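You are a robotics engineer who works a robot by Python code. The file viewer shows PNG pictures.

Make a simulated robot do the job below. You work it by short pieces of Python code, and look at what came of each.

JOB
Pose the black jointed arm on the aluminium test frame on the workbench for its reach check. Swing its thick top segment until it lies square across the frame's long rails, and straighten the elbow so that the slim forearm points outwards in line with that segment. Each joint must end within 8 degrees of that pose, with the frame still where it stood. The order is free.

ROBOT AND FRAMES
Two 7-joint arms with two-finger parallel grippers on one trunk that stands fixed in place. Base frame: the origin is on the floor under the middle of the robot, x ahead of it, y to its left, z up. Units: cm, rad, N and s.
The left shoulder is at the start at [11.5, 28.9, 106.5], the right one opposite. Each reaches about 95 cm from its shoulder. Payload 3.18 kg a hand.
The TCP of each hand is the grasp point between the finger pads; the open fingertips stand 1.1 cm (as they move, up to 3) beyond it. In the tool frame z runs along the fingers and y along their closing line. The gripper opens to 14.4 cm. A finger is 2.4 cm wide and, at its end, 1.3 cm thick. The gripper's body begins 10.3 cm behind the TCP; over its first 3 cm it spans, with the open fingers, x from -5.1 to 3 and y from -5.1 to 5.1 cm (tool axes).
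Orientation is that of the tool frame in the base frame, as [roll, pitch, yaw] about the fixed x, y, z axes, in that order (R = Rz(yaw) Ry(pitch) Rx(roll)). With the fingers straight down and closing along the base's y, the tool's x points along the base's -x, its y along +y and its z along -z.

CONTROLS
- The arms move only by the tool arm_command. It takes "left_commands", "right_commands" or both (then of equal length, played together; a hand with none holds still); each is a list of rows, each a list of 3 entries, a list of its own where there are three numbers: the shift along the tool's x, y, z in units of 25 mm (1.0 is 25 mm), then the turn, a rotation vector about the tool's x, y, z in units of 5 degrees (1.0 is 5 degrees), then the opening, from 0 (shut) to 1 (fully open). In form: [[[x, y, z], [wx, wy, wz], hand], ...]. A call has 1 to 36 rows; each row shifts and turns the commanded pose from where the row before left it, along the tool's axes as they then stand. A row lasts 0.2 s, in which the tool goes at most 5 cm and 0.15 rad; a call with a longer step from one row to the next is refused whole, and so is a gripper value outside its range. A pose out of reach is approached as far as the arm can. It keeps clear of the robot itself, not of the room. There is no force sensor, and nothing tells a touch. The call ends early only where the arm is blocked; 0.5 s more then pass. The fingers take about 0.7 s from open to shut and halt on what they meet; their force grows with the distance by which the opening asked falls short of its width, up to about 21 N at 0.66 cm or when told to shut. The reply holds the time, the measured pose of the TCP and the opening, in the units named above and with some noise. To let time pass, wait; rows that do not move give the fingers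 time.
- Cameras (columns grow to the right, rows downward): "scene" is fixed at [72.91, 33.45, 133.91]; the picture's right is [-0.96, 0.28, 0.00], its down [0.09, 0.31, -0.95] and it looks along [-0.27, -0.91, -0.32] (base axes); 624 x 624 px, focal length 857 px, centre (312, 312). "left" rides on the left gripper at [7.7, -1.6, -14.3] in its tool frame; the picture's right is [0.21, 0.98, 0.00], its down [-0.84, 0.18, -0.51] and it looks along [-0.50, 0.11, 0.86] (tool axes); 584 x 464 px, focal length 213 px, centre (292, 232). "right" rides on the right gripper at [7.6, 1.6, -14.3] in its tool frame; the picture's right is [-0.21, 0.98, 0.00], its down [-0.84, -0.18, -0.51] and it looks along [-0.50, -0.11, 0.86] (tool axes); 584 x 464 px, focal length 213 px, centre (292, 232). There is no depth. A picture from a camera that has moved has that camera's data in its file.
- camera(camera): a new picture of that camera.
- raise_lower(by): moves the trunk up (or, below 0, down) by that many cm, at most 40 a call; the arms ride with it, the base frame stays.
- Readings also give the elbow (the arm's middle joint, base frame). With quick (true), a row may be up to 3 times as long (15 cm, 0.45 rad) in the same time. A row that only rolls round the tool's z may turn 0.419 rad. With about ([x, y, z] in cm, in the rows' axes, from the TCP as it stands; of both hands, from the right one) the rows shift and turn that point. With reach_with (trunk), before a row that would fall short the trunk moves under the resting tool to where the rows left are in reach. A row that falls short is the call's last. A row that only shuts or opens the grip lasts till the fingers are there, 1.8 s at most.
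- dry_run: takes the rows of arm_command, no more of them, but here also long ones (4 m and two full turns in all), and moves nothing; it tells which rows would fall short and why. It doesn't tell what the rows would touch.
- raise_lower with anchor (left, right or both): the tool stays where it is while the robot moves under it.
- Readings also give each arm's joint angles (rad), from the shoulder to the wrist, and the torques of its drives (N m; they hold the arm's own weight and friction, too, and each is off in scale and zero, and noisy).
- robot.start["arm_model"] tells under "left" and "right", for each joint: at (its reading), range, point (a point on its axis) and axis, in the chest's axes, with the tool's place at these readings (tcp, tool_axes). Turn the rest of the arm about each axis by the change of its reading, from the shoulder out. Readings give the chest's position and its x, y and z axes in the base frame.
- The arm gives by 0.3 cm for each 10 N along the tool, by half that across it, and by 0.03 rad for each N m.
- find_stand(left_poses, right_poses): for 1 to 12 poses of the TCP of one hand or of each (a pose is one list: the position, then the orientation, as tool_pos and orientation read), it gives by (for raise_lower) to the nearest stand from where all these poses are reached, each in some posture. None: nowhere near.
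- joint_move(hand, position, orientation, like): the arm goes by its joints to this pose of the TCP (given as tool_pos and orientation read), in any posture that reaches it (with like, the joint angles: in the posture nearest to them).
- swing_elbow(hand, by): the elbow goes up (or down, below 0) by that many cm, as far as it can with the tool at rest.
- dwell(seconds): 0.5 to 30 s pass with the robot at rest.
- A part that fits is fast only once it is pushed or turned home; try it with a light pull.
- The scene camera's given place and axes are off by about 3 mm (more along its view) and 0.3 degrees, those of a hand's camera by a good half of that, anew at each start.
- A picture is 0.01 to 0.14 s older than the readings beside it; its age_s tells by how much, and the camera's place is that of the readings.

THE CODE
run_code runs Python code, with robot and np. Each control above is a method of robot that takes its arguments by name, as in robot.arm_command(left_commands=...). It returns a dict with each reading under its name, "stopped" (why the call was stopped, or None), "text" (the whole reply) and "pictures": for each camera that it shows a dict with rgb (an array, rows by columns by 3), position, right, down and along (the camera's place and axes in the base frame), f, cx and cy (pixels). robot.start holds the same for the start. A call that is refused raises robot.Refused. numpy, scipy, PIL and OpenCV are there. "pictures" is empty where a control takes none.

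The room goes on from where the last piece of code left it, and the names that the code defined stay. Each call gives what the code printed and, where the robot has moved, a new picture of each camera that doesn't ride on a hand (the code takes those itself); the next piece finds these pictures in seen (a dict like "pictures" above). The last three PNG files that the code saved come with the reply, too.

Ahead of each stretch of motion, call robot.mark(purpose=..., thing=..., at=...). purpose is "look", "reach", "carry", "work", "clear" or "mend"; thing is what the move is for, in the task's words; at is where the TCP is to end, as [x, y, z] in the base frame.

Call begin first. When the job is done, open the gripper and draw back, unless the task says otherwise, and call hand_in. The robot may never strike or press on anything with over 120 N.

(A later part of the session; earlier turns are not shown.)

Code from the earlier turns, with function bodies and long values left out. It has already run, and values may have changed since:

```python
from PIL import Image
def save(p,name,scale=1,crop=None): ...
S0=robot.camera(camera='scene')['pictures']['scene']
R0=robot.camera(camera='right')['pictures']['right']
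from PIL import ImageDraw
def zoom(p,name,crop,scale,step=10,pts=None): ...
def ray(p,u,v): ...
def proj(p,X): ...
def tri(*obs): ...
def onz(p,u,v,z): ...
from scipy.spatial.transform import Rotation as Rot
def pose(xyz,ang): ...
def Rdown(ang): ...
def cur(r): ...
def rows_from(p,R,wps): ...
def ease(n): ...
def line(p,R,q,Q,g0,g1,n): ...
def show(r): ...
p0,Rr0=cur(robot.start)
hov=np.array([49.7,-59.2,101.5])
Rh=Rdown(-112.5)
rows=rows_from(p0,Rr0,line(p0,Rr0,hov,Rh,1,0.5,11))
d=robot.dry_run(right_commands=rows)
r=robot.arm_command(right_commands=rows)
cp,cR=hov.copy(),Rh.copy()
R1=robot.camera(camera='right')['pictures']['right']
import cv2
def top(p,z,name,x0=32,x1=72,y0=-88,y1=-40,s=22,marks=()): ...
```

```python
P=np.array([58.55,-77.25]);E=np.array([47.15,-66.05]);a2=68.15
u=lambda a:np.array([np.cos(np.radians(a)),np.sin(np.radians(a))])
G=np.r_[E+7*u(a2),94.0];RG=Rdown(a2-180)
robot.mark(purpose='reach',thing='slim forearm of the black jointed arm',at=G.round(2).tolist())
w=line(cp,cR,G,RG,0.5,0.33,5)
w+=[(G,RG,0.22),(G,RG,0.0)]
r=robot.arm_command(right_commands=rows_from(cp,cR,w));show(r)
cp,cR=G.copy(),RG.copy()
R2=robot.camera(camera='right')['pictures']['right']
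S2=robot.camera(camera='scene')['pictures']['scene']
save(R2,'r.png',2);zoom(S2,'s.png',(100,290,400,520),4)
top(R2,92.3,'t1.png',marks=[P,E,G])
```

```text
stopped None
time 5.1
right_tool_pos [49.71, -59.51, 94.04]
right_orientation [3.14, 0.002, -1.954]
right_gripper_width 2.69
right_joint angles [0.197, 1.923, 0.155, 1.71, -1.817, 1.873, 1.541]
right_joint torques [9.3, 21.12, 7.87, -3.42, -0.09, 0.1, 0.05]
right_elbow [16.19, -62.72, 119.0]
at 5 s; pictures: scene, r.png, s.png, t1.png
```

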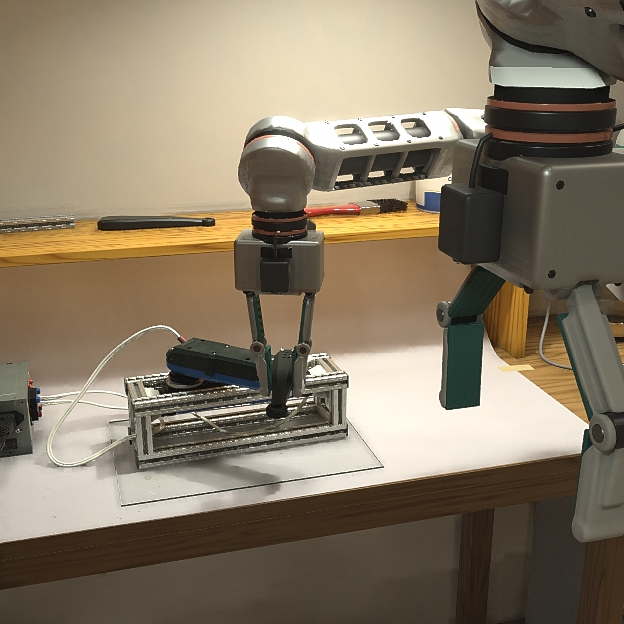

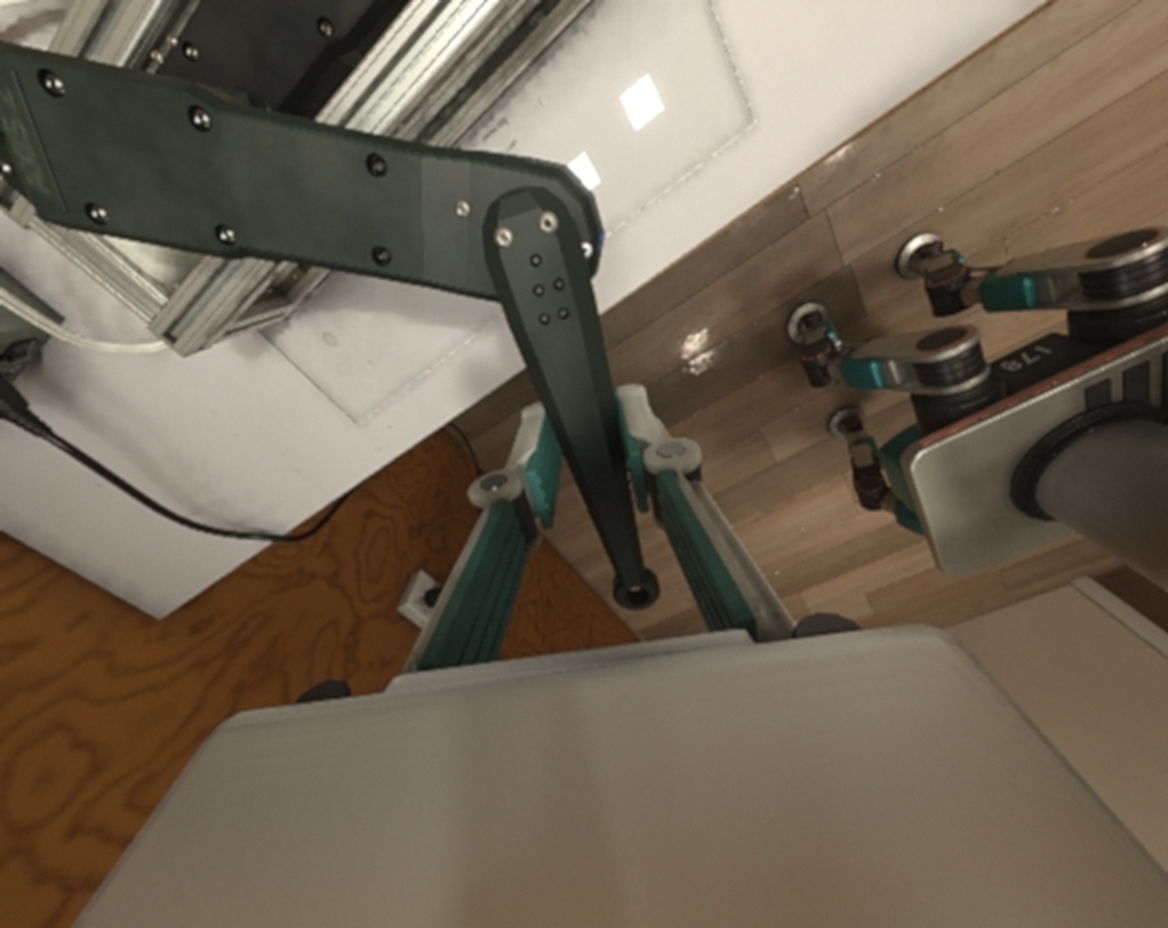

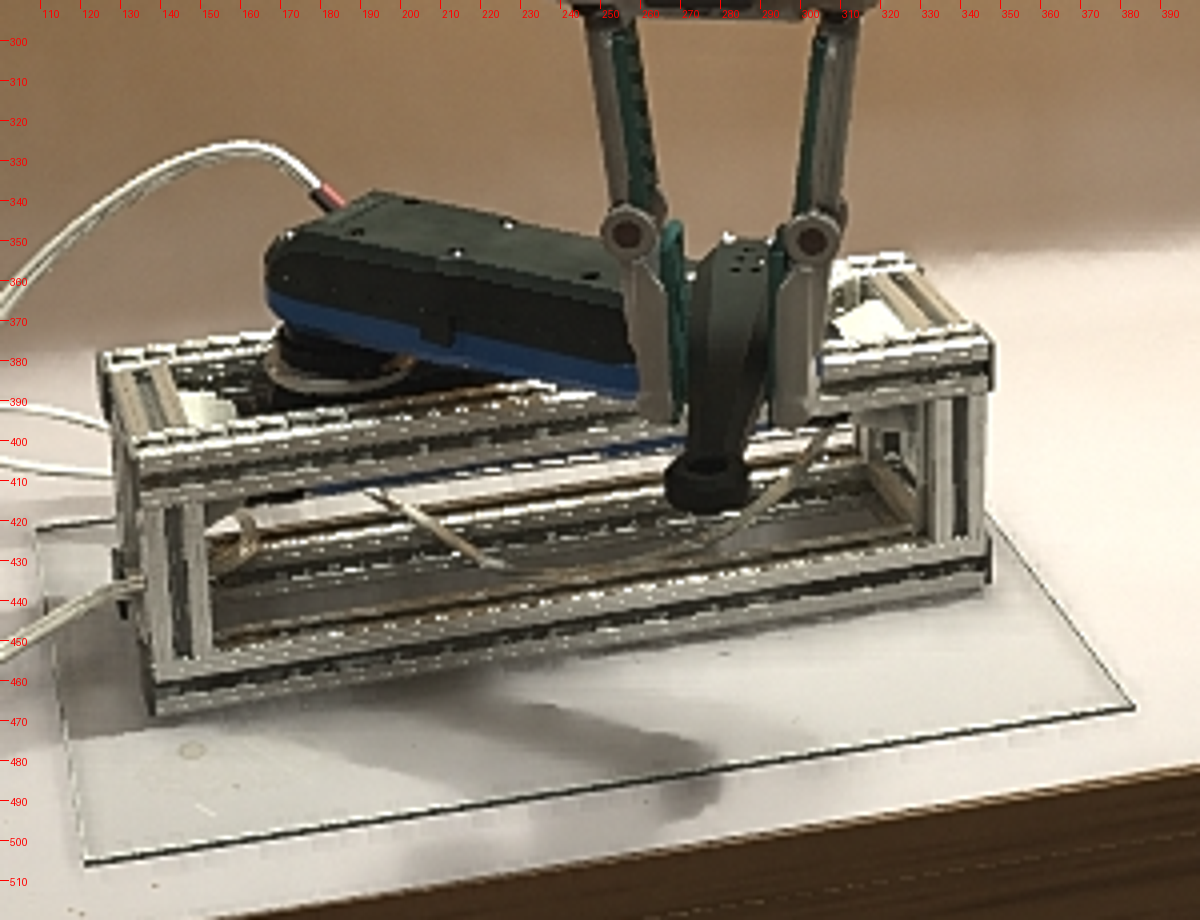

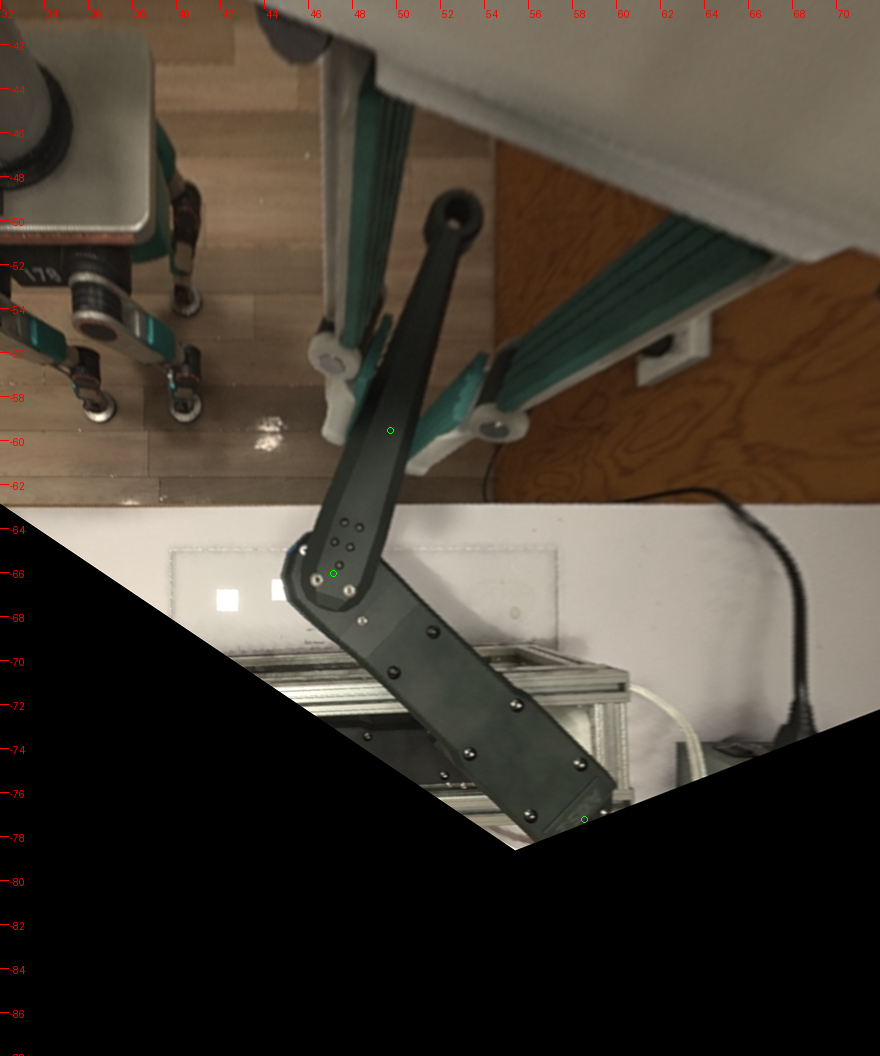

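```python
def refine(p,uv,bright=True,rad=3):
    g=np.asarray(p['rgb']).astype(float).mean(2)
    u0,v0=uv
    for _ in range(3):
        x0,y0=int(u0),int(v0)
        sub=g[y0-rad:y0+rad+1,x0-rad:x0+rad+1]
        w=(sub-np.median(sub)); w=w if bright else -w; w=np.clip(w,0,None)
        yy,xx=np.mgrid[y0-rad:y0+rad+1,x0-rad:x0+rad+1]
        u0=(w*xx).sum()/w.sum()+.5;v0=(w*yy).sum()/w.sum()+.5
    return u0,v0
ang=lambda d:np.degrees(np.arctan2(d[1],d[0]))
f1=onz(R2,*refine(R2,(252,118.5),rad=5),93.9);f2=onz(R2,*refine(R2,(274,111),rad=5),93.9)
ring=onz(R2,318,293.7,93.5)
print(f1,f2,ring,onz(S2,276.3,406.3,93.5),tri((R2,318,293.5),(S2,276.3,406.3)))
print(ang(ring-(f1+f2)/2))
print(proj(R2,[49.71,-59.51,93.3]))
top(R2,93.2,'t1.png',x0=42,x1=58,y0=-70,y1=-48,s=45,marks=[E,(49.71,-59.51)])
zoom(R2,'r.png',(220,80,370,310),5)
```

```text
[ 47.59 -66.72  93.9 ] [ 46.27 -66.32  93.9 ] [ 51.98 -51.41  93.5 ] [ 52.19 -51.13  93.5 ] (array([ 52.08, -51.34,  93.39]), [array([-0.6,  0.2]), array([0.6, 0. ])])
71.5107266038475
[290.71 220.31]
at 5 s; pictures: t1.png, r.png
```

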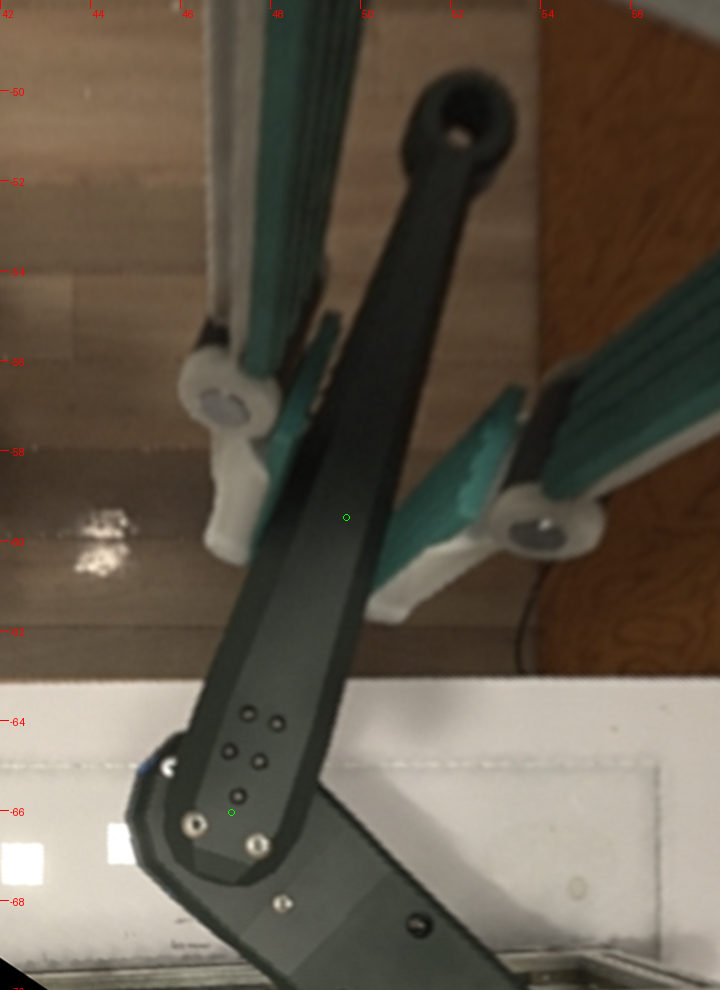

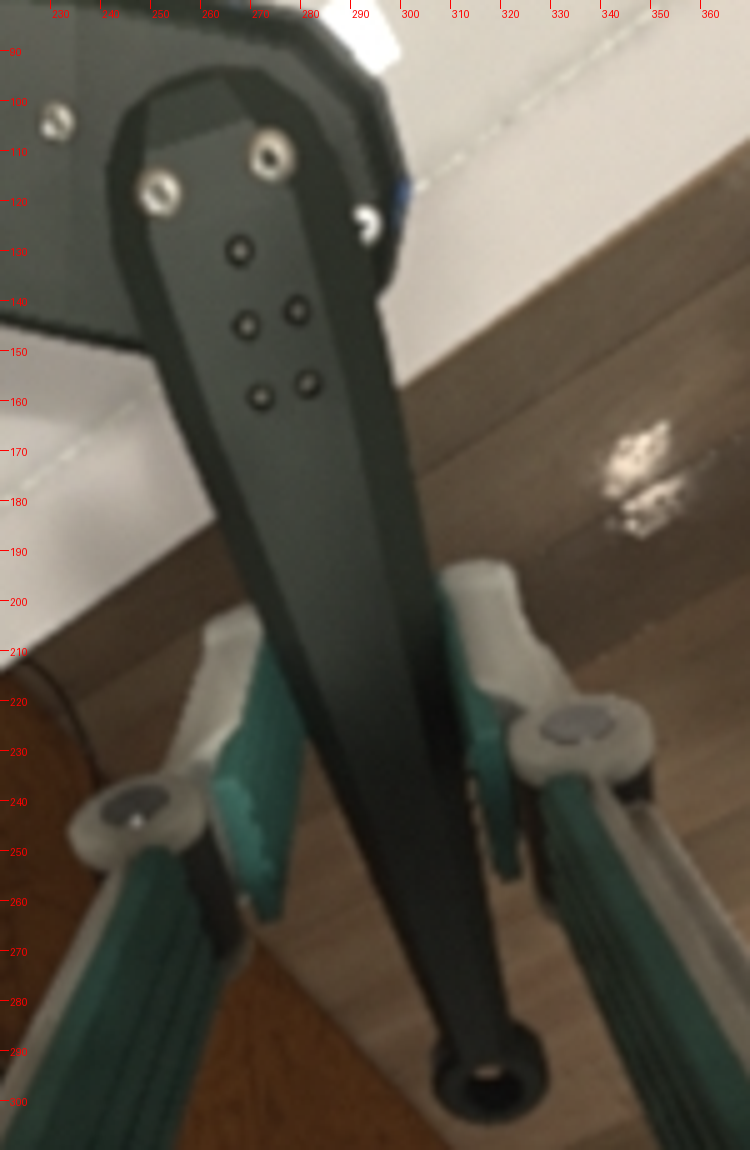

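```python
E=np.array([47.15,-66.0]);L1=np.linalg.norm(E-P);q10=ang(E-P);a20=71.6;g0=68.15
C0=G[:2]-1.2*u(g0)
off=C0-(E+5.8*u(a20));print(L1,q10,off)
T=92.3
def path(s,lag1=4.0):
    q1=q10+(T-q10)*s;a=a20+(T-a20)*s
    lag=(g0-a20)+(lag1-(g0-a20))*min(1,s/0.3)
    C=P+off+L1*u(q1)+5.8*u(a)
    return np.r_[C+1.2*u(a+lag),94.0],Rdown(a+lag-180),0.0
print(path(0)[0],path(1)[0])
full=rows_from(cp,cR,[path(s) for s in ease(20)])
print(robot.dry_run(right_commands=full)['text'])
w=[path(0.4*s) for s in ease(9)]
robot.mark(purpose='work',thing='black jointed arm: swing the thick top segment and straighten the elbow',at=path(1)[0].round(2).tolist())
r=robot.arm_command(right_commands=rows_from(cp,cR,w));show(r)
cp,cR=w[-1][0],w[-1][1];print(cp,ang(-cR[:2,0]))
R3=robot.camera(camera='right')['pictures']['right']
S3=robot.camera(camera='scene')['pictures']['scene']
save(R3,'r.png',2);zoom(S3,'s.png',(100,290,400,520),4)
top(R3,92.3,'t1.png',marks=[P,P+L1*u(q10+(T-q10)*.4)])
```

```text
16.016319802001956 135.37943670141897 [ 0.33 -0.17]
[ 49.76 -59.55  94.  ] [ 57.87 -54.43  94.  ]
every row is in reach
stopped None
time 7.5
right_tool_pos [52.44, -56.1, 94.05]
right_orientation [3.133, 0.004, -1.686]
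right_gripper_width 2.65
right_joint angles [-0.005, 1.997, 0.316, 1.696, -1.731, 1.803, 1.365]
right_joint torques [11.02, 18.68, 7.07, -5.49, -1.42, -0.89, -0.36]
right_elbow [19.38, -61.79, 120.66]
[ 52.47 -56.4   94.  ] 83.88000000000001
at 8 s; pictures: scene, r.png, s.png, t1.png
```

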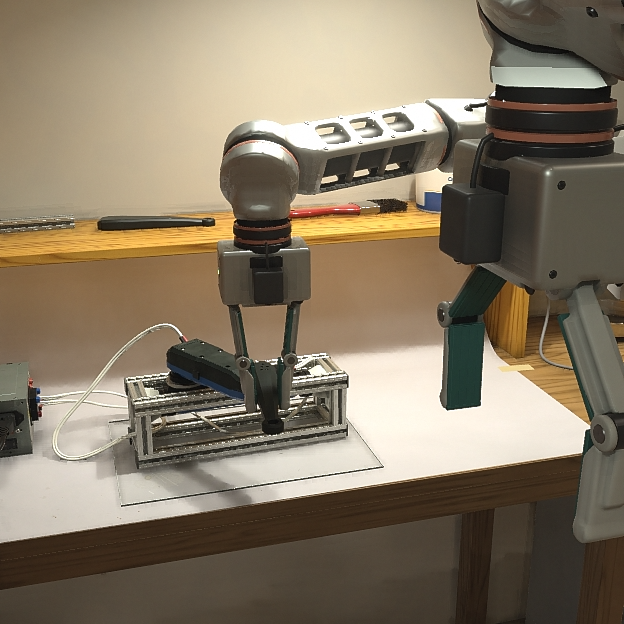

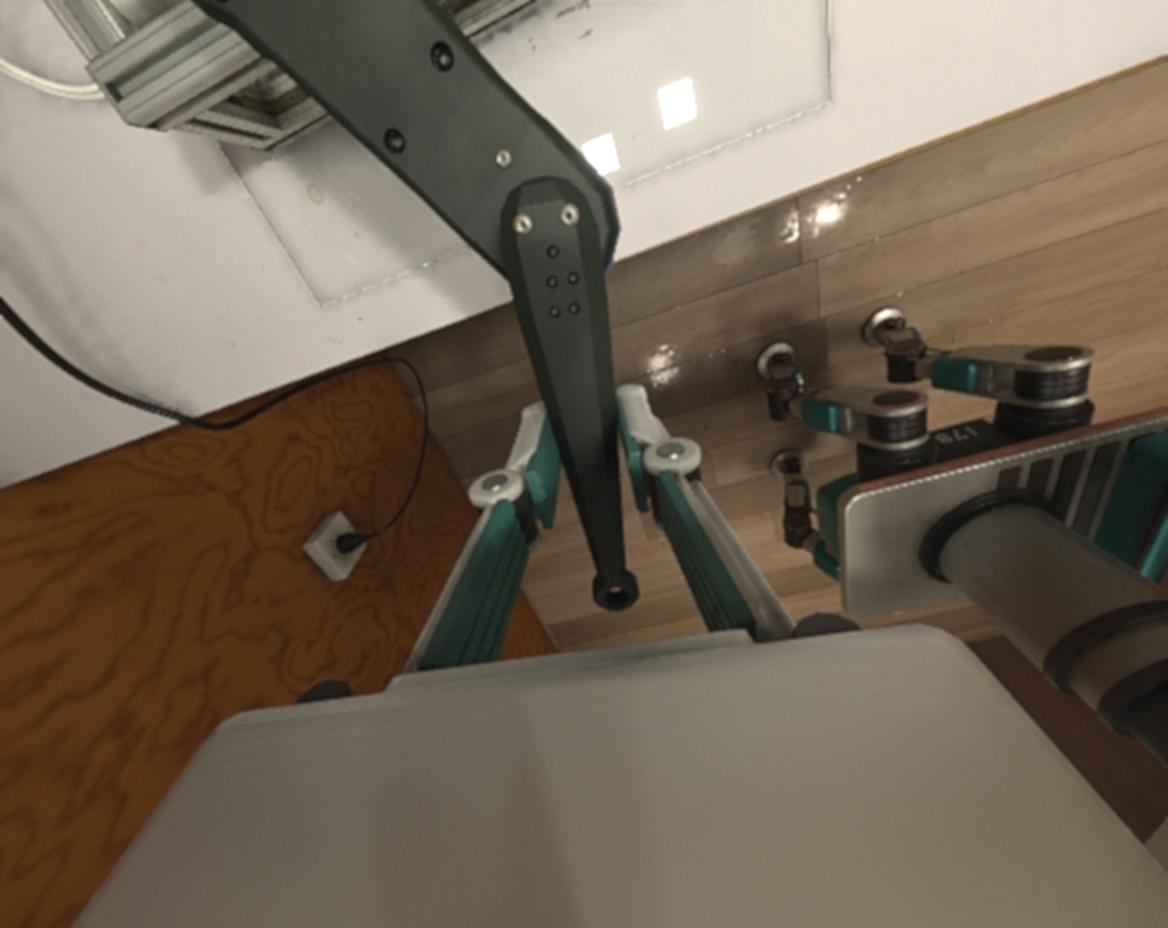

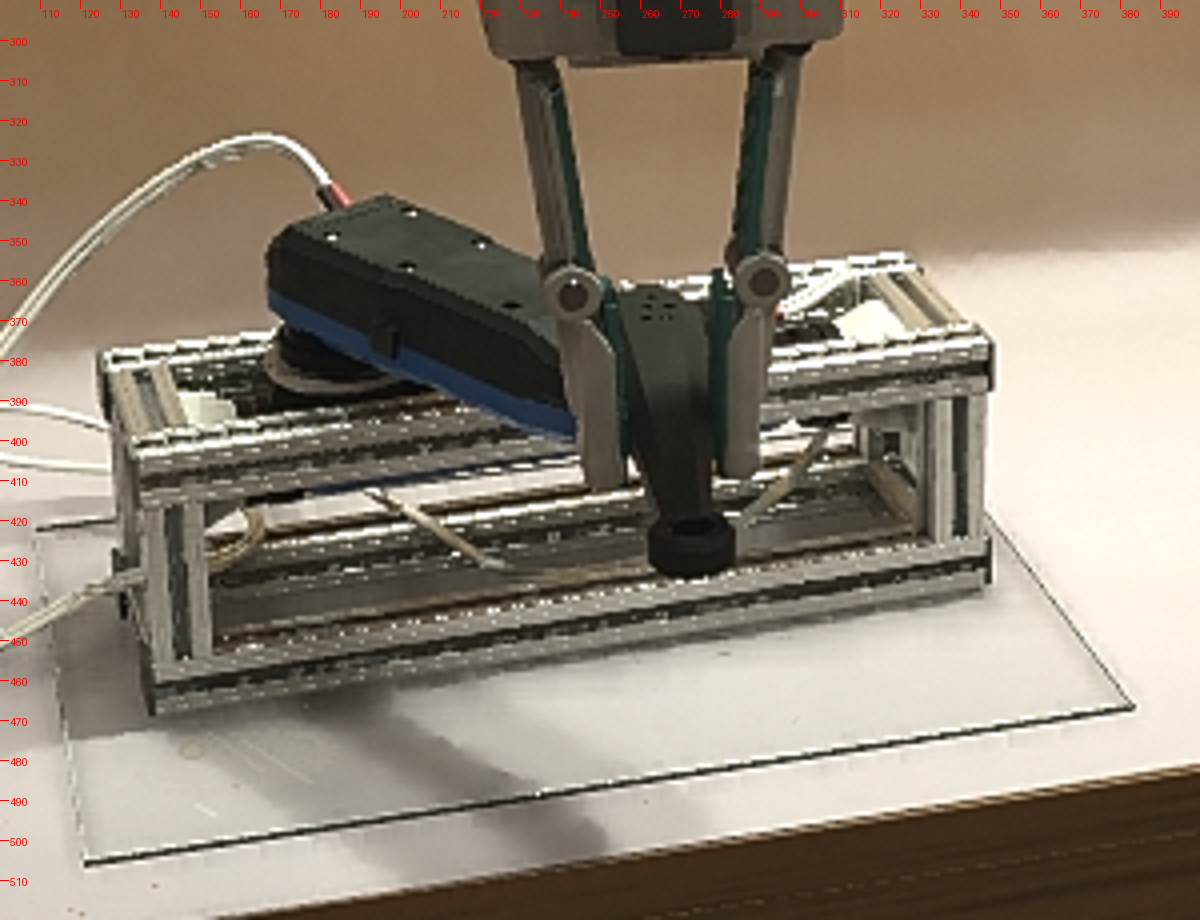

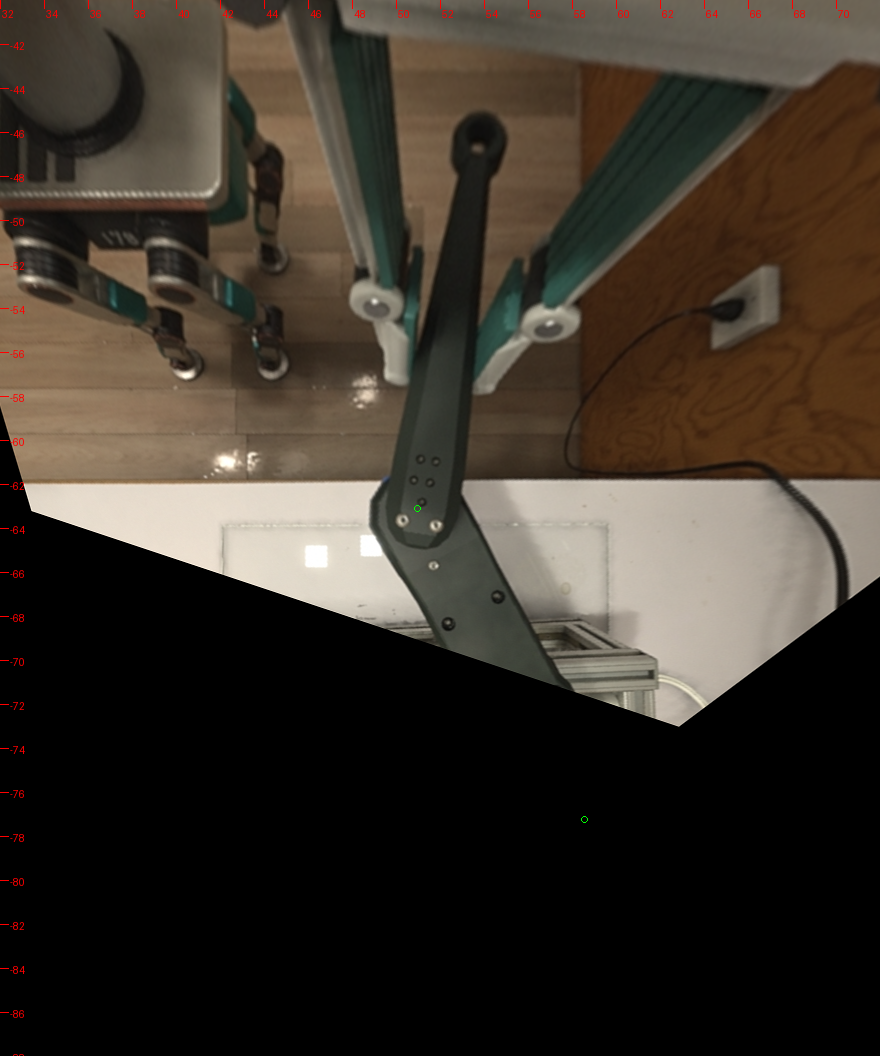

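```python
def shift(a,b,box):
    ga=cv2.cvtColor(np.asarray(a['rgb']).astype('uint8'),cv2.COLOR_RGB2GRAY).astype('float32')
    gb=cv2.cvtColor(np.asarray(b['rgb']).astype('uint8'),cv2.COLOR_RGB2GRAY).astype('float32')
    x0,y0,x1,y1=box
    M=np.array([[1,0,x0],[0,1,y0]],'float32')
    cc,M=cv2.findTransformECC(ga[y0:y1,x0:x1],gb,M,cv2.MOTION_TRANSLATION,(3,100,1e-5),None,3)
    return round(cc,3),M[:,2]-[x0,y0]
boxes=[(122,375,160,425),(130,440,165,472),(315,350,352,440)]
for b in boxes: print(shift(S0,S3,b))
f1=onz(R3,*refine(R3,(261.3,111.7),rad=5),93.9);f2=onz(R3,*refine(R3,(285,107),rad=5),93.9)
ring=onz(R3,307.7,294.7,93.5);fm=(f1+f2)/2
a=ang(ring-fm);El=fm[:2]+0.6*u(a)
print(f1,f2,ring,a,El,np.linalg.norm(El-P),ang(El-P),'grip',np.degrees(r['right_orientation'][2])+180)
print(tri((R3,307.7,294.7),(S3,272.7,422)))
print('A2,B2',onz(R3,197.3,70.5,92.3),onz(R3,221,28,92.3))
A3=[onz(S3,*q,92.33) for q in [(183,349),(202,356.3),(227.7,366)]];B3=[onz(S3,*q,92.33) for q in [(202.7,342.5),(220.3,350.5)]]
print(A3,B3)
print('TCP-elbow',np.array(r['right_tool_pos'][:2])-El, np.linalg.norm(np.array(r['right_tool_pos'][:2])-El))
```

```text
(0.983, array([-0.04,  0.02]))
(0.978, array([-0.1 , -0.13]))
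(0.997, array([-0.01,  0.01]))
[ 51.59 -63.86  93.9 ] [ 50.23 -63.64  93.9 ] [ 53.43 -48.    93.5 ] 80.90456849802088 [ 51.01 -63.16] 15.985430477526096 118.16136078744353 grip 83.39931574094321
(array([ 53.45, -47.79,  93.3 ]), [array([ 0.2, -0. ]), array([-0.2, -0.1])])
A2,B2 [ 54.61 -67.12  92.3 ] [ 52.36 -68.36  92.3 ]
[array([ 59.19, -74.77,  92.33]), array([ 57.18, -71.4 ,  92.33]), array([ 54.58, -67.13,  92.33])] [array([ 56.24, -76.48,  92.33]), array([ 54.48, -72.81,  92.33])]
TCP-elbow [1.43 7.06] 7.201203144805298
at 8 s; pictures: none, as the robot has not moved
```

```python
q1s,as_=118.16,80.9
def path2(s):
    q1=q1s+(T-q1s)*s;a=as_+(T-as_)*s;lag=3.0
    C=P+off+16.0*u(q1)+6.1*u(a)
    return np.r_[C+1.2*u(a+lag),94.0],Rdown(a+lag-180),0.0
print(path2(0)[0],path2(1)[0])
w=[path2(s) for s in ease(12)]
robot.mark(purpose='work',thing='black jointed arm: swing the thick top segment and straighten the elbow',at=w[-1][0].round(2).tolist())
r=robot.arm_command(right_commands=rows_from(cp,cR,w));show(r)
cp,cR=w[-1][0],w[-1][1];print(cp,ang(-cR[:2,0]))
R4=robot.camera(camera='right')['pictures']['right']
S4=robot.camera(camera='scene')['pictures']['scene']
for b in boxes: print(shift(S0,S4,b))
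save(R4,'r.png',2);zoom(S4,'s.png',(100,290,400,520),4)
top(R4,92.3,'t1.png',marks=[P,P+L1*u(T),P+31*u(T)])
```

```text
[ 52.42 -56.1   94.  ] [ 57.88 -54.14  94.  ]
stopped None
time 10.3
right_tool_pos [57.81, -54.04, 93.93]
right_orientation [3.138, 0.0, -1.483]
right_gripper_width 2.65
right_joint angles [-0.23, 2.143, 0.445, 1.553, -1.6, 1.705, 1.185]
right_joint torques [12.47, 15.77, 7.23, -4.86, 0.22, -0.02, 0.02]
right_elbow [24.73, -58.51, 122.75]
[ 57.88 -54.14  94.  ] 95.30000000000001
(0.962, array([-0.04,  0.03]))
(0.886, array([-0.07, -0.14]))
(0.995, array([-0.01, -0.02]))
at 10 s; pictures: scene, r.png, s.png, t1.png
```

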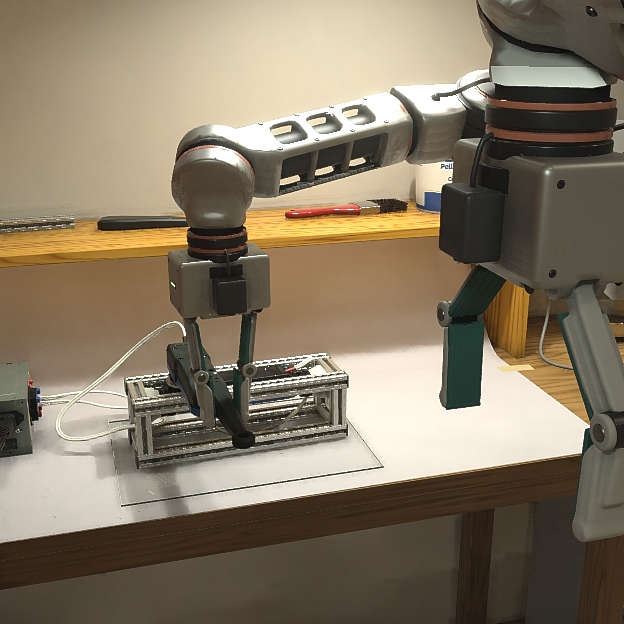

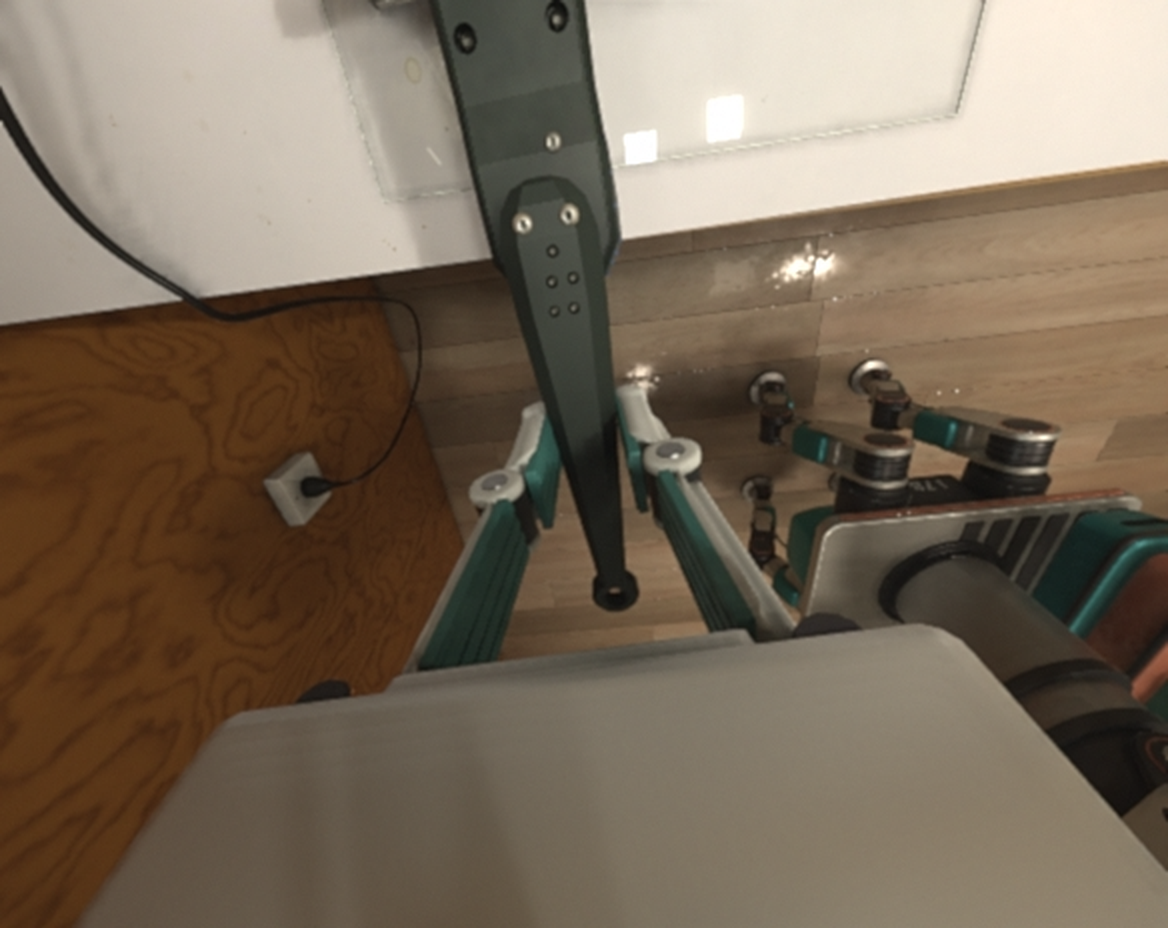

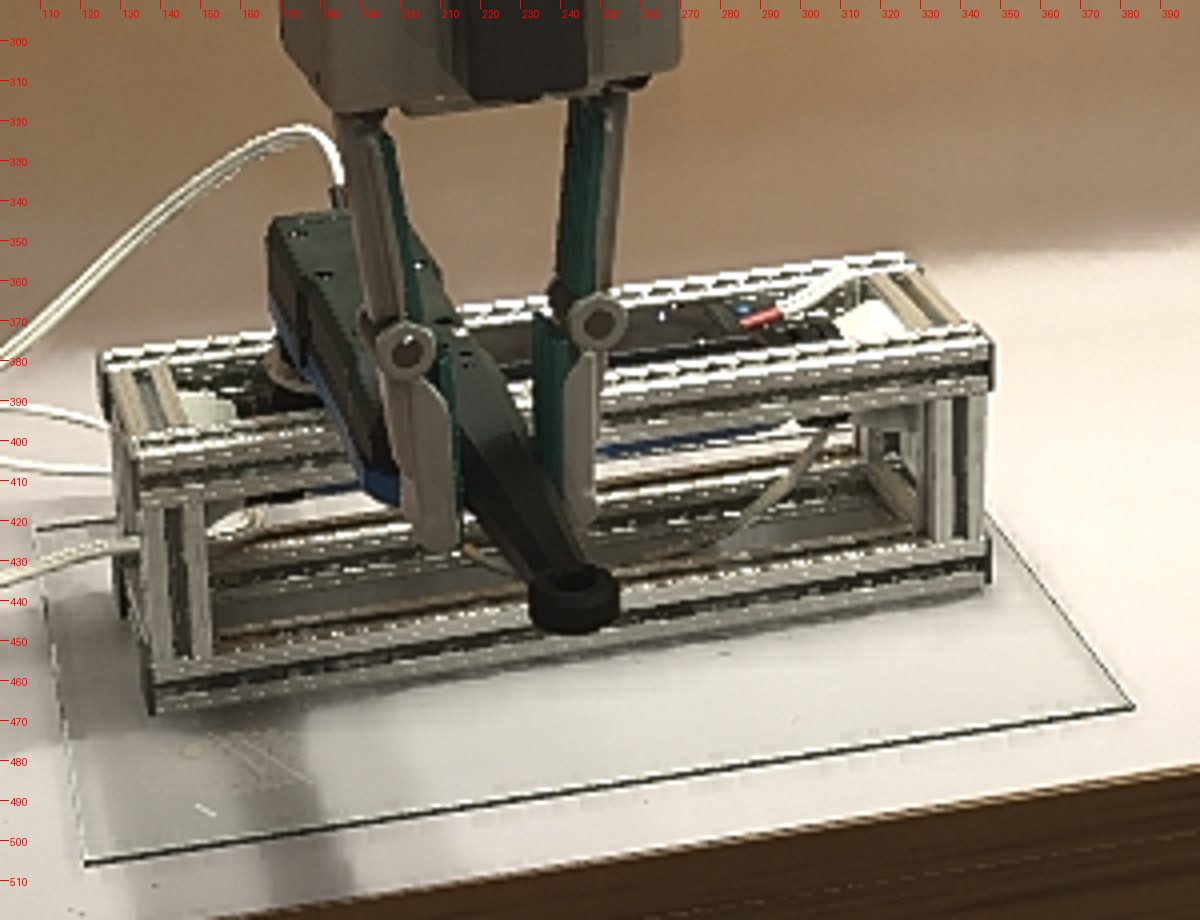

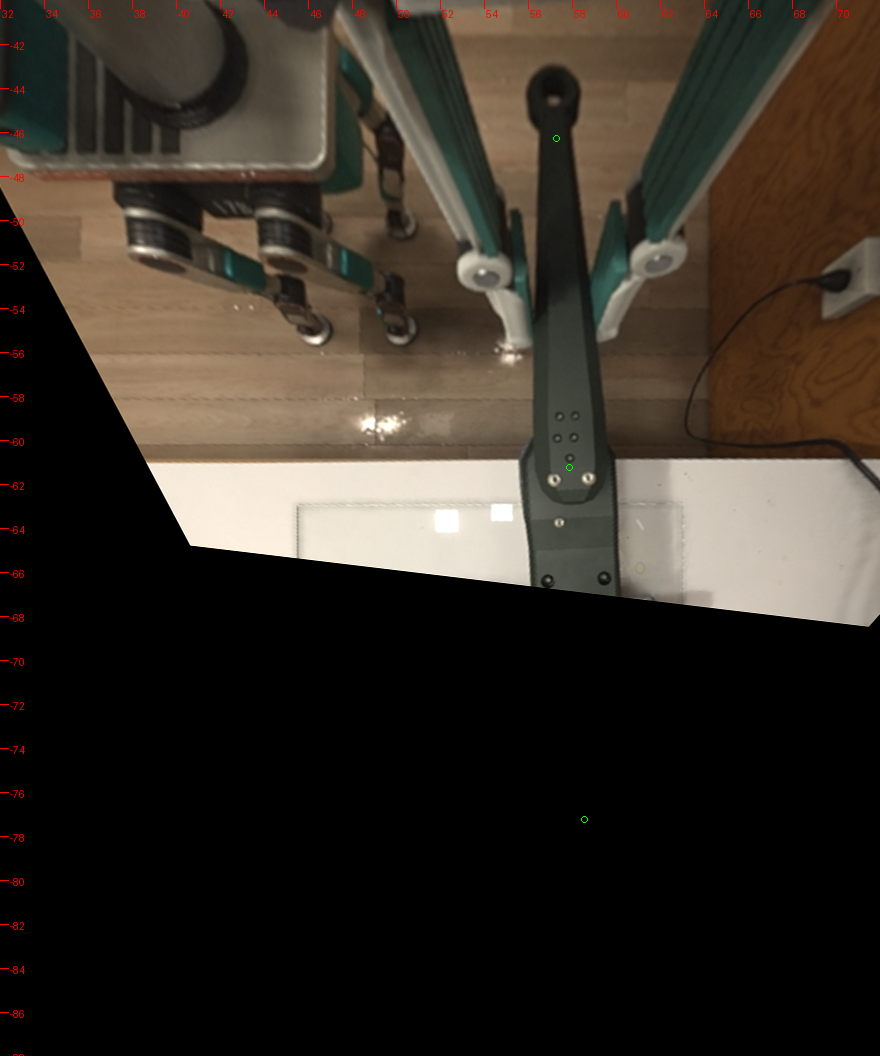

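```python
f1=onz(R4,*refine(R4,(261.3,111.7),rad=5),93.9);f2=onz(R4,*refine(R4,(285,107),rad=5),93.9)
ring=onz(R4,307.7,294.7,93.5);fm=(f1+f2)/2
a=ang(ring-fm);El=fm[:2]+0.6*u(a);print('forearm',a,'thick',ang(El-P),El)
assert abs(a-T)<3 and abs(ang(El-P)-T)<3
up=cp+np.array([0,1.5,14.0])
robot.mark(purpose='clear',thing='slim forearm of the black jointed arm',at=up.round(2).tolist())
w=[(cp,cR,0.3),(cp,cR,0.42),(cp,cR,0.5)]+line(cp,cR,up,cR,0.55,1.0,7)
r=robot.arm_command(right_commands=rows_from(cp,cR,w));show(r)
cp=up
R5=robot.camera(camera='right')['pictures']['right']
S5=robot.camera(camera='scene')['pictures']['scene']
for b in boxes: print(shift(S0,S5,b))
save(R5,'r.png',2);zoom(S5,'s.png',(100,290,400,520),4)
top(R5,92.3,'t1.png',marks=[P,P+L1*u(T),P+31*u(T)])
```

```text
forearm 92.56957049961173 thick 92.74924046486889 [ 57.78 -61.16]
stopped None
time 13.2
right_tool_pos [57.84, -52.48, 108.08]
right_orientation [-3.14, -0.001, -1.475]
right_gripper_width 14.38
right_joint angles [-0.087, 2.328, 0.438, 1.356, -1.543, 1.993, 0.946]
right_joint torques [13.0, 15.21, 5.6, -7.54, -0.02, 0.12, -0.01]
right_elbow [24.65, -54.42, 129.3]
(0.963, array([-0.06,  0.03]))
(0.88, array([-0.05, -0.22]))
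(0.996, array([-0.02, -0.05]))
at 13 s; pictures: scene, r.png, s.png, t1.png
```

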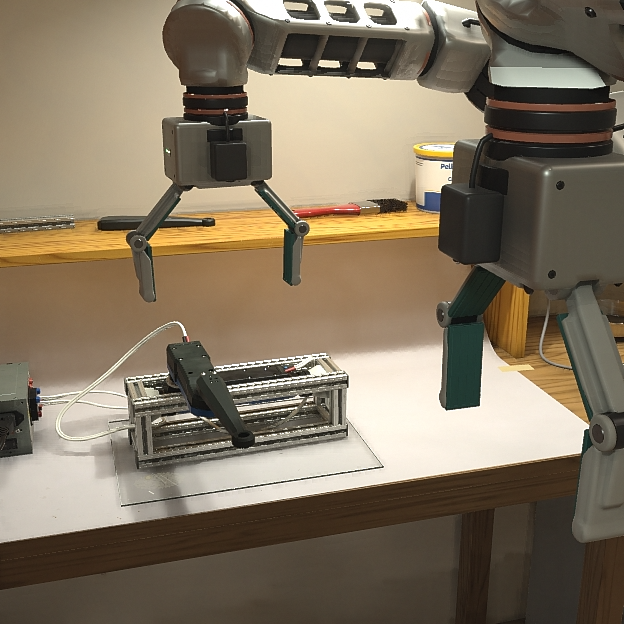

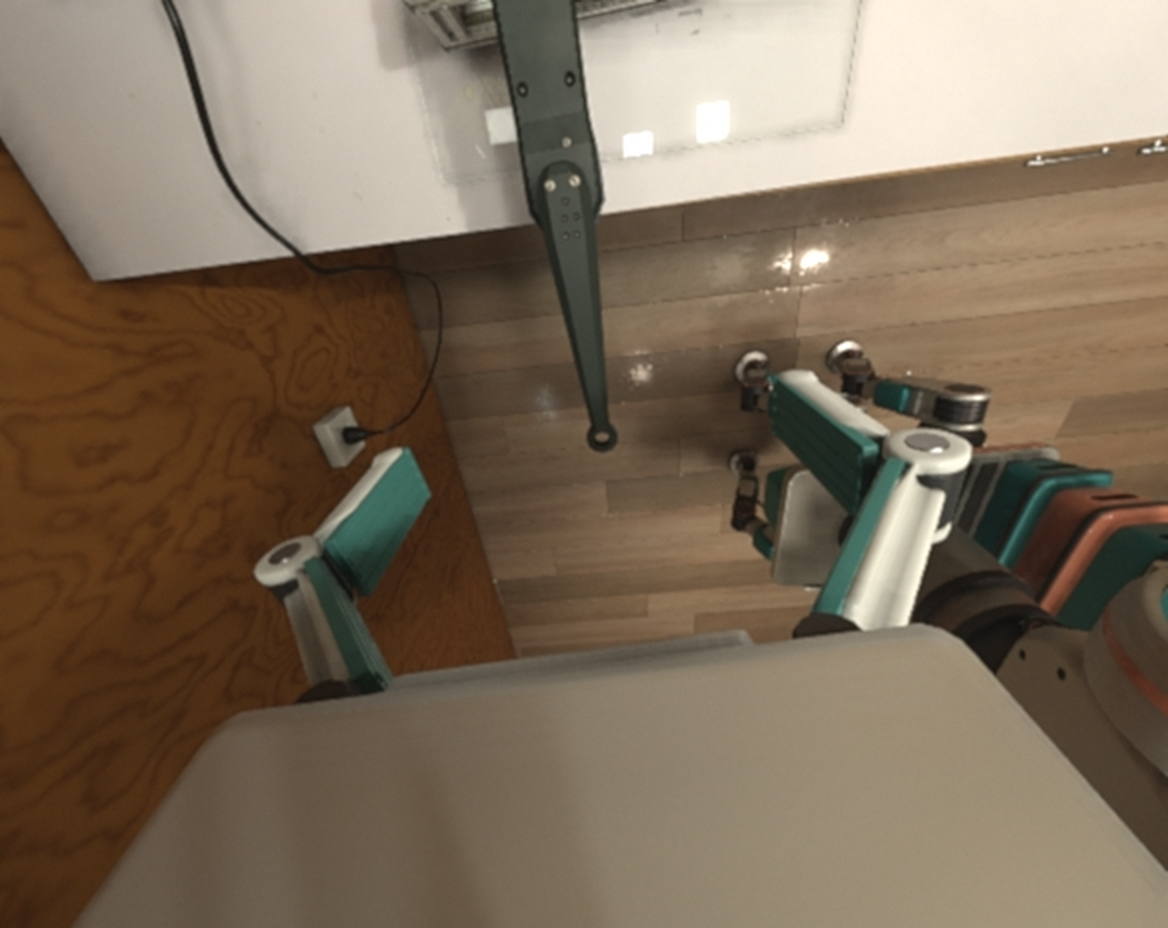

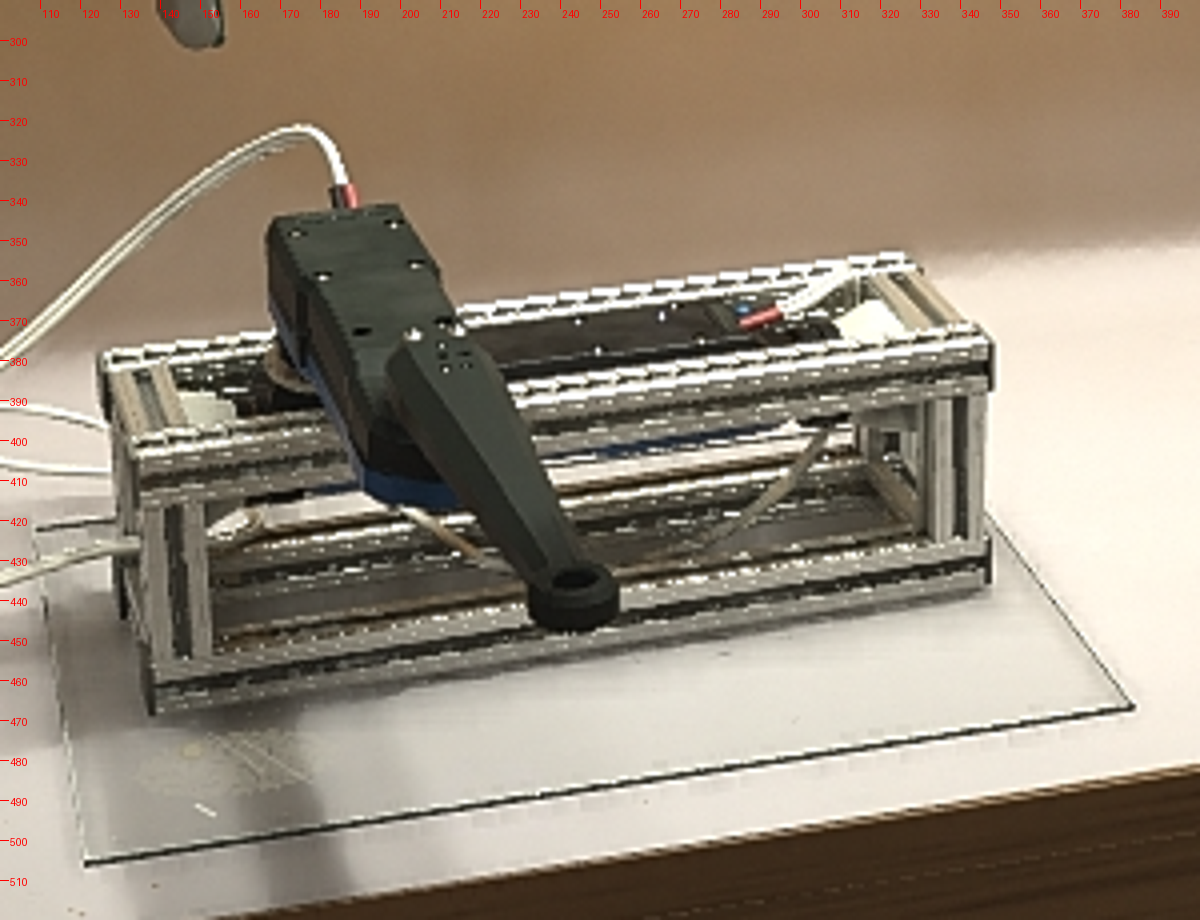

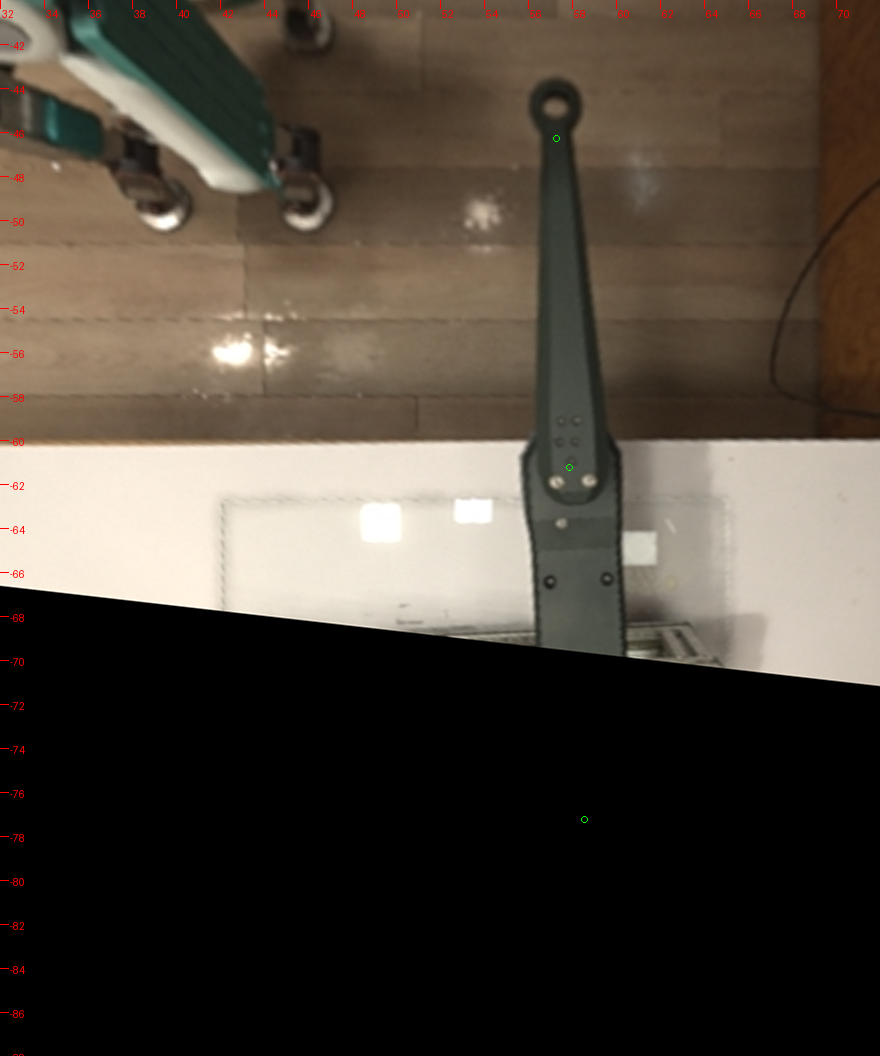

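```python
m0=(onz(S5,174,348.3,92.33)+onz(S5,198.5,346,92.33))/2
m2=(onz(S5,190.3,372.7,92.33)+onz(S5,210.7,370,92.33))/2
fm=(onz(S5,203.7,373.5,93.9)+onz(S5,214.7,372.3,93.9))/2
ring,res=tri((S5,243,434.7),(R5,300.8,218))
rail=ang(onz(S5,133.5,402,86.5)-onz(S5,347,373.5,86.5))
print('rail',rail,'thick',ang(m2-m0),'forearm',ang(ring-fm),ring,res)
print('power box',shift(S0,S5,(2,360,40,455)))
```

```text
rail 2.3978799741268615 thick 92.91054410472778 forearm 92.22587300666147 [ 57.21 -45.54  93.41] [array([-0.4, -0. ]), array([0.3, 0. ])]
power box (0.997, array([-0.04, -0.09]))
at 13 s; pictures: none, as the robot has not moved
```

Request:
hand_in()

```text
Handed in.
```

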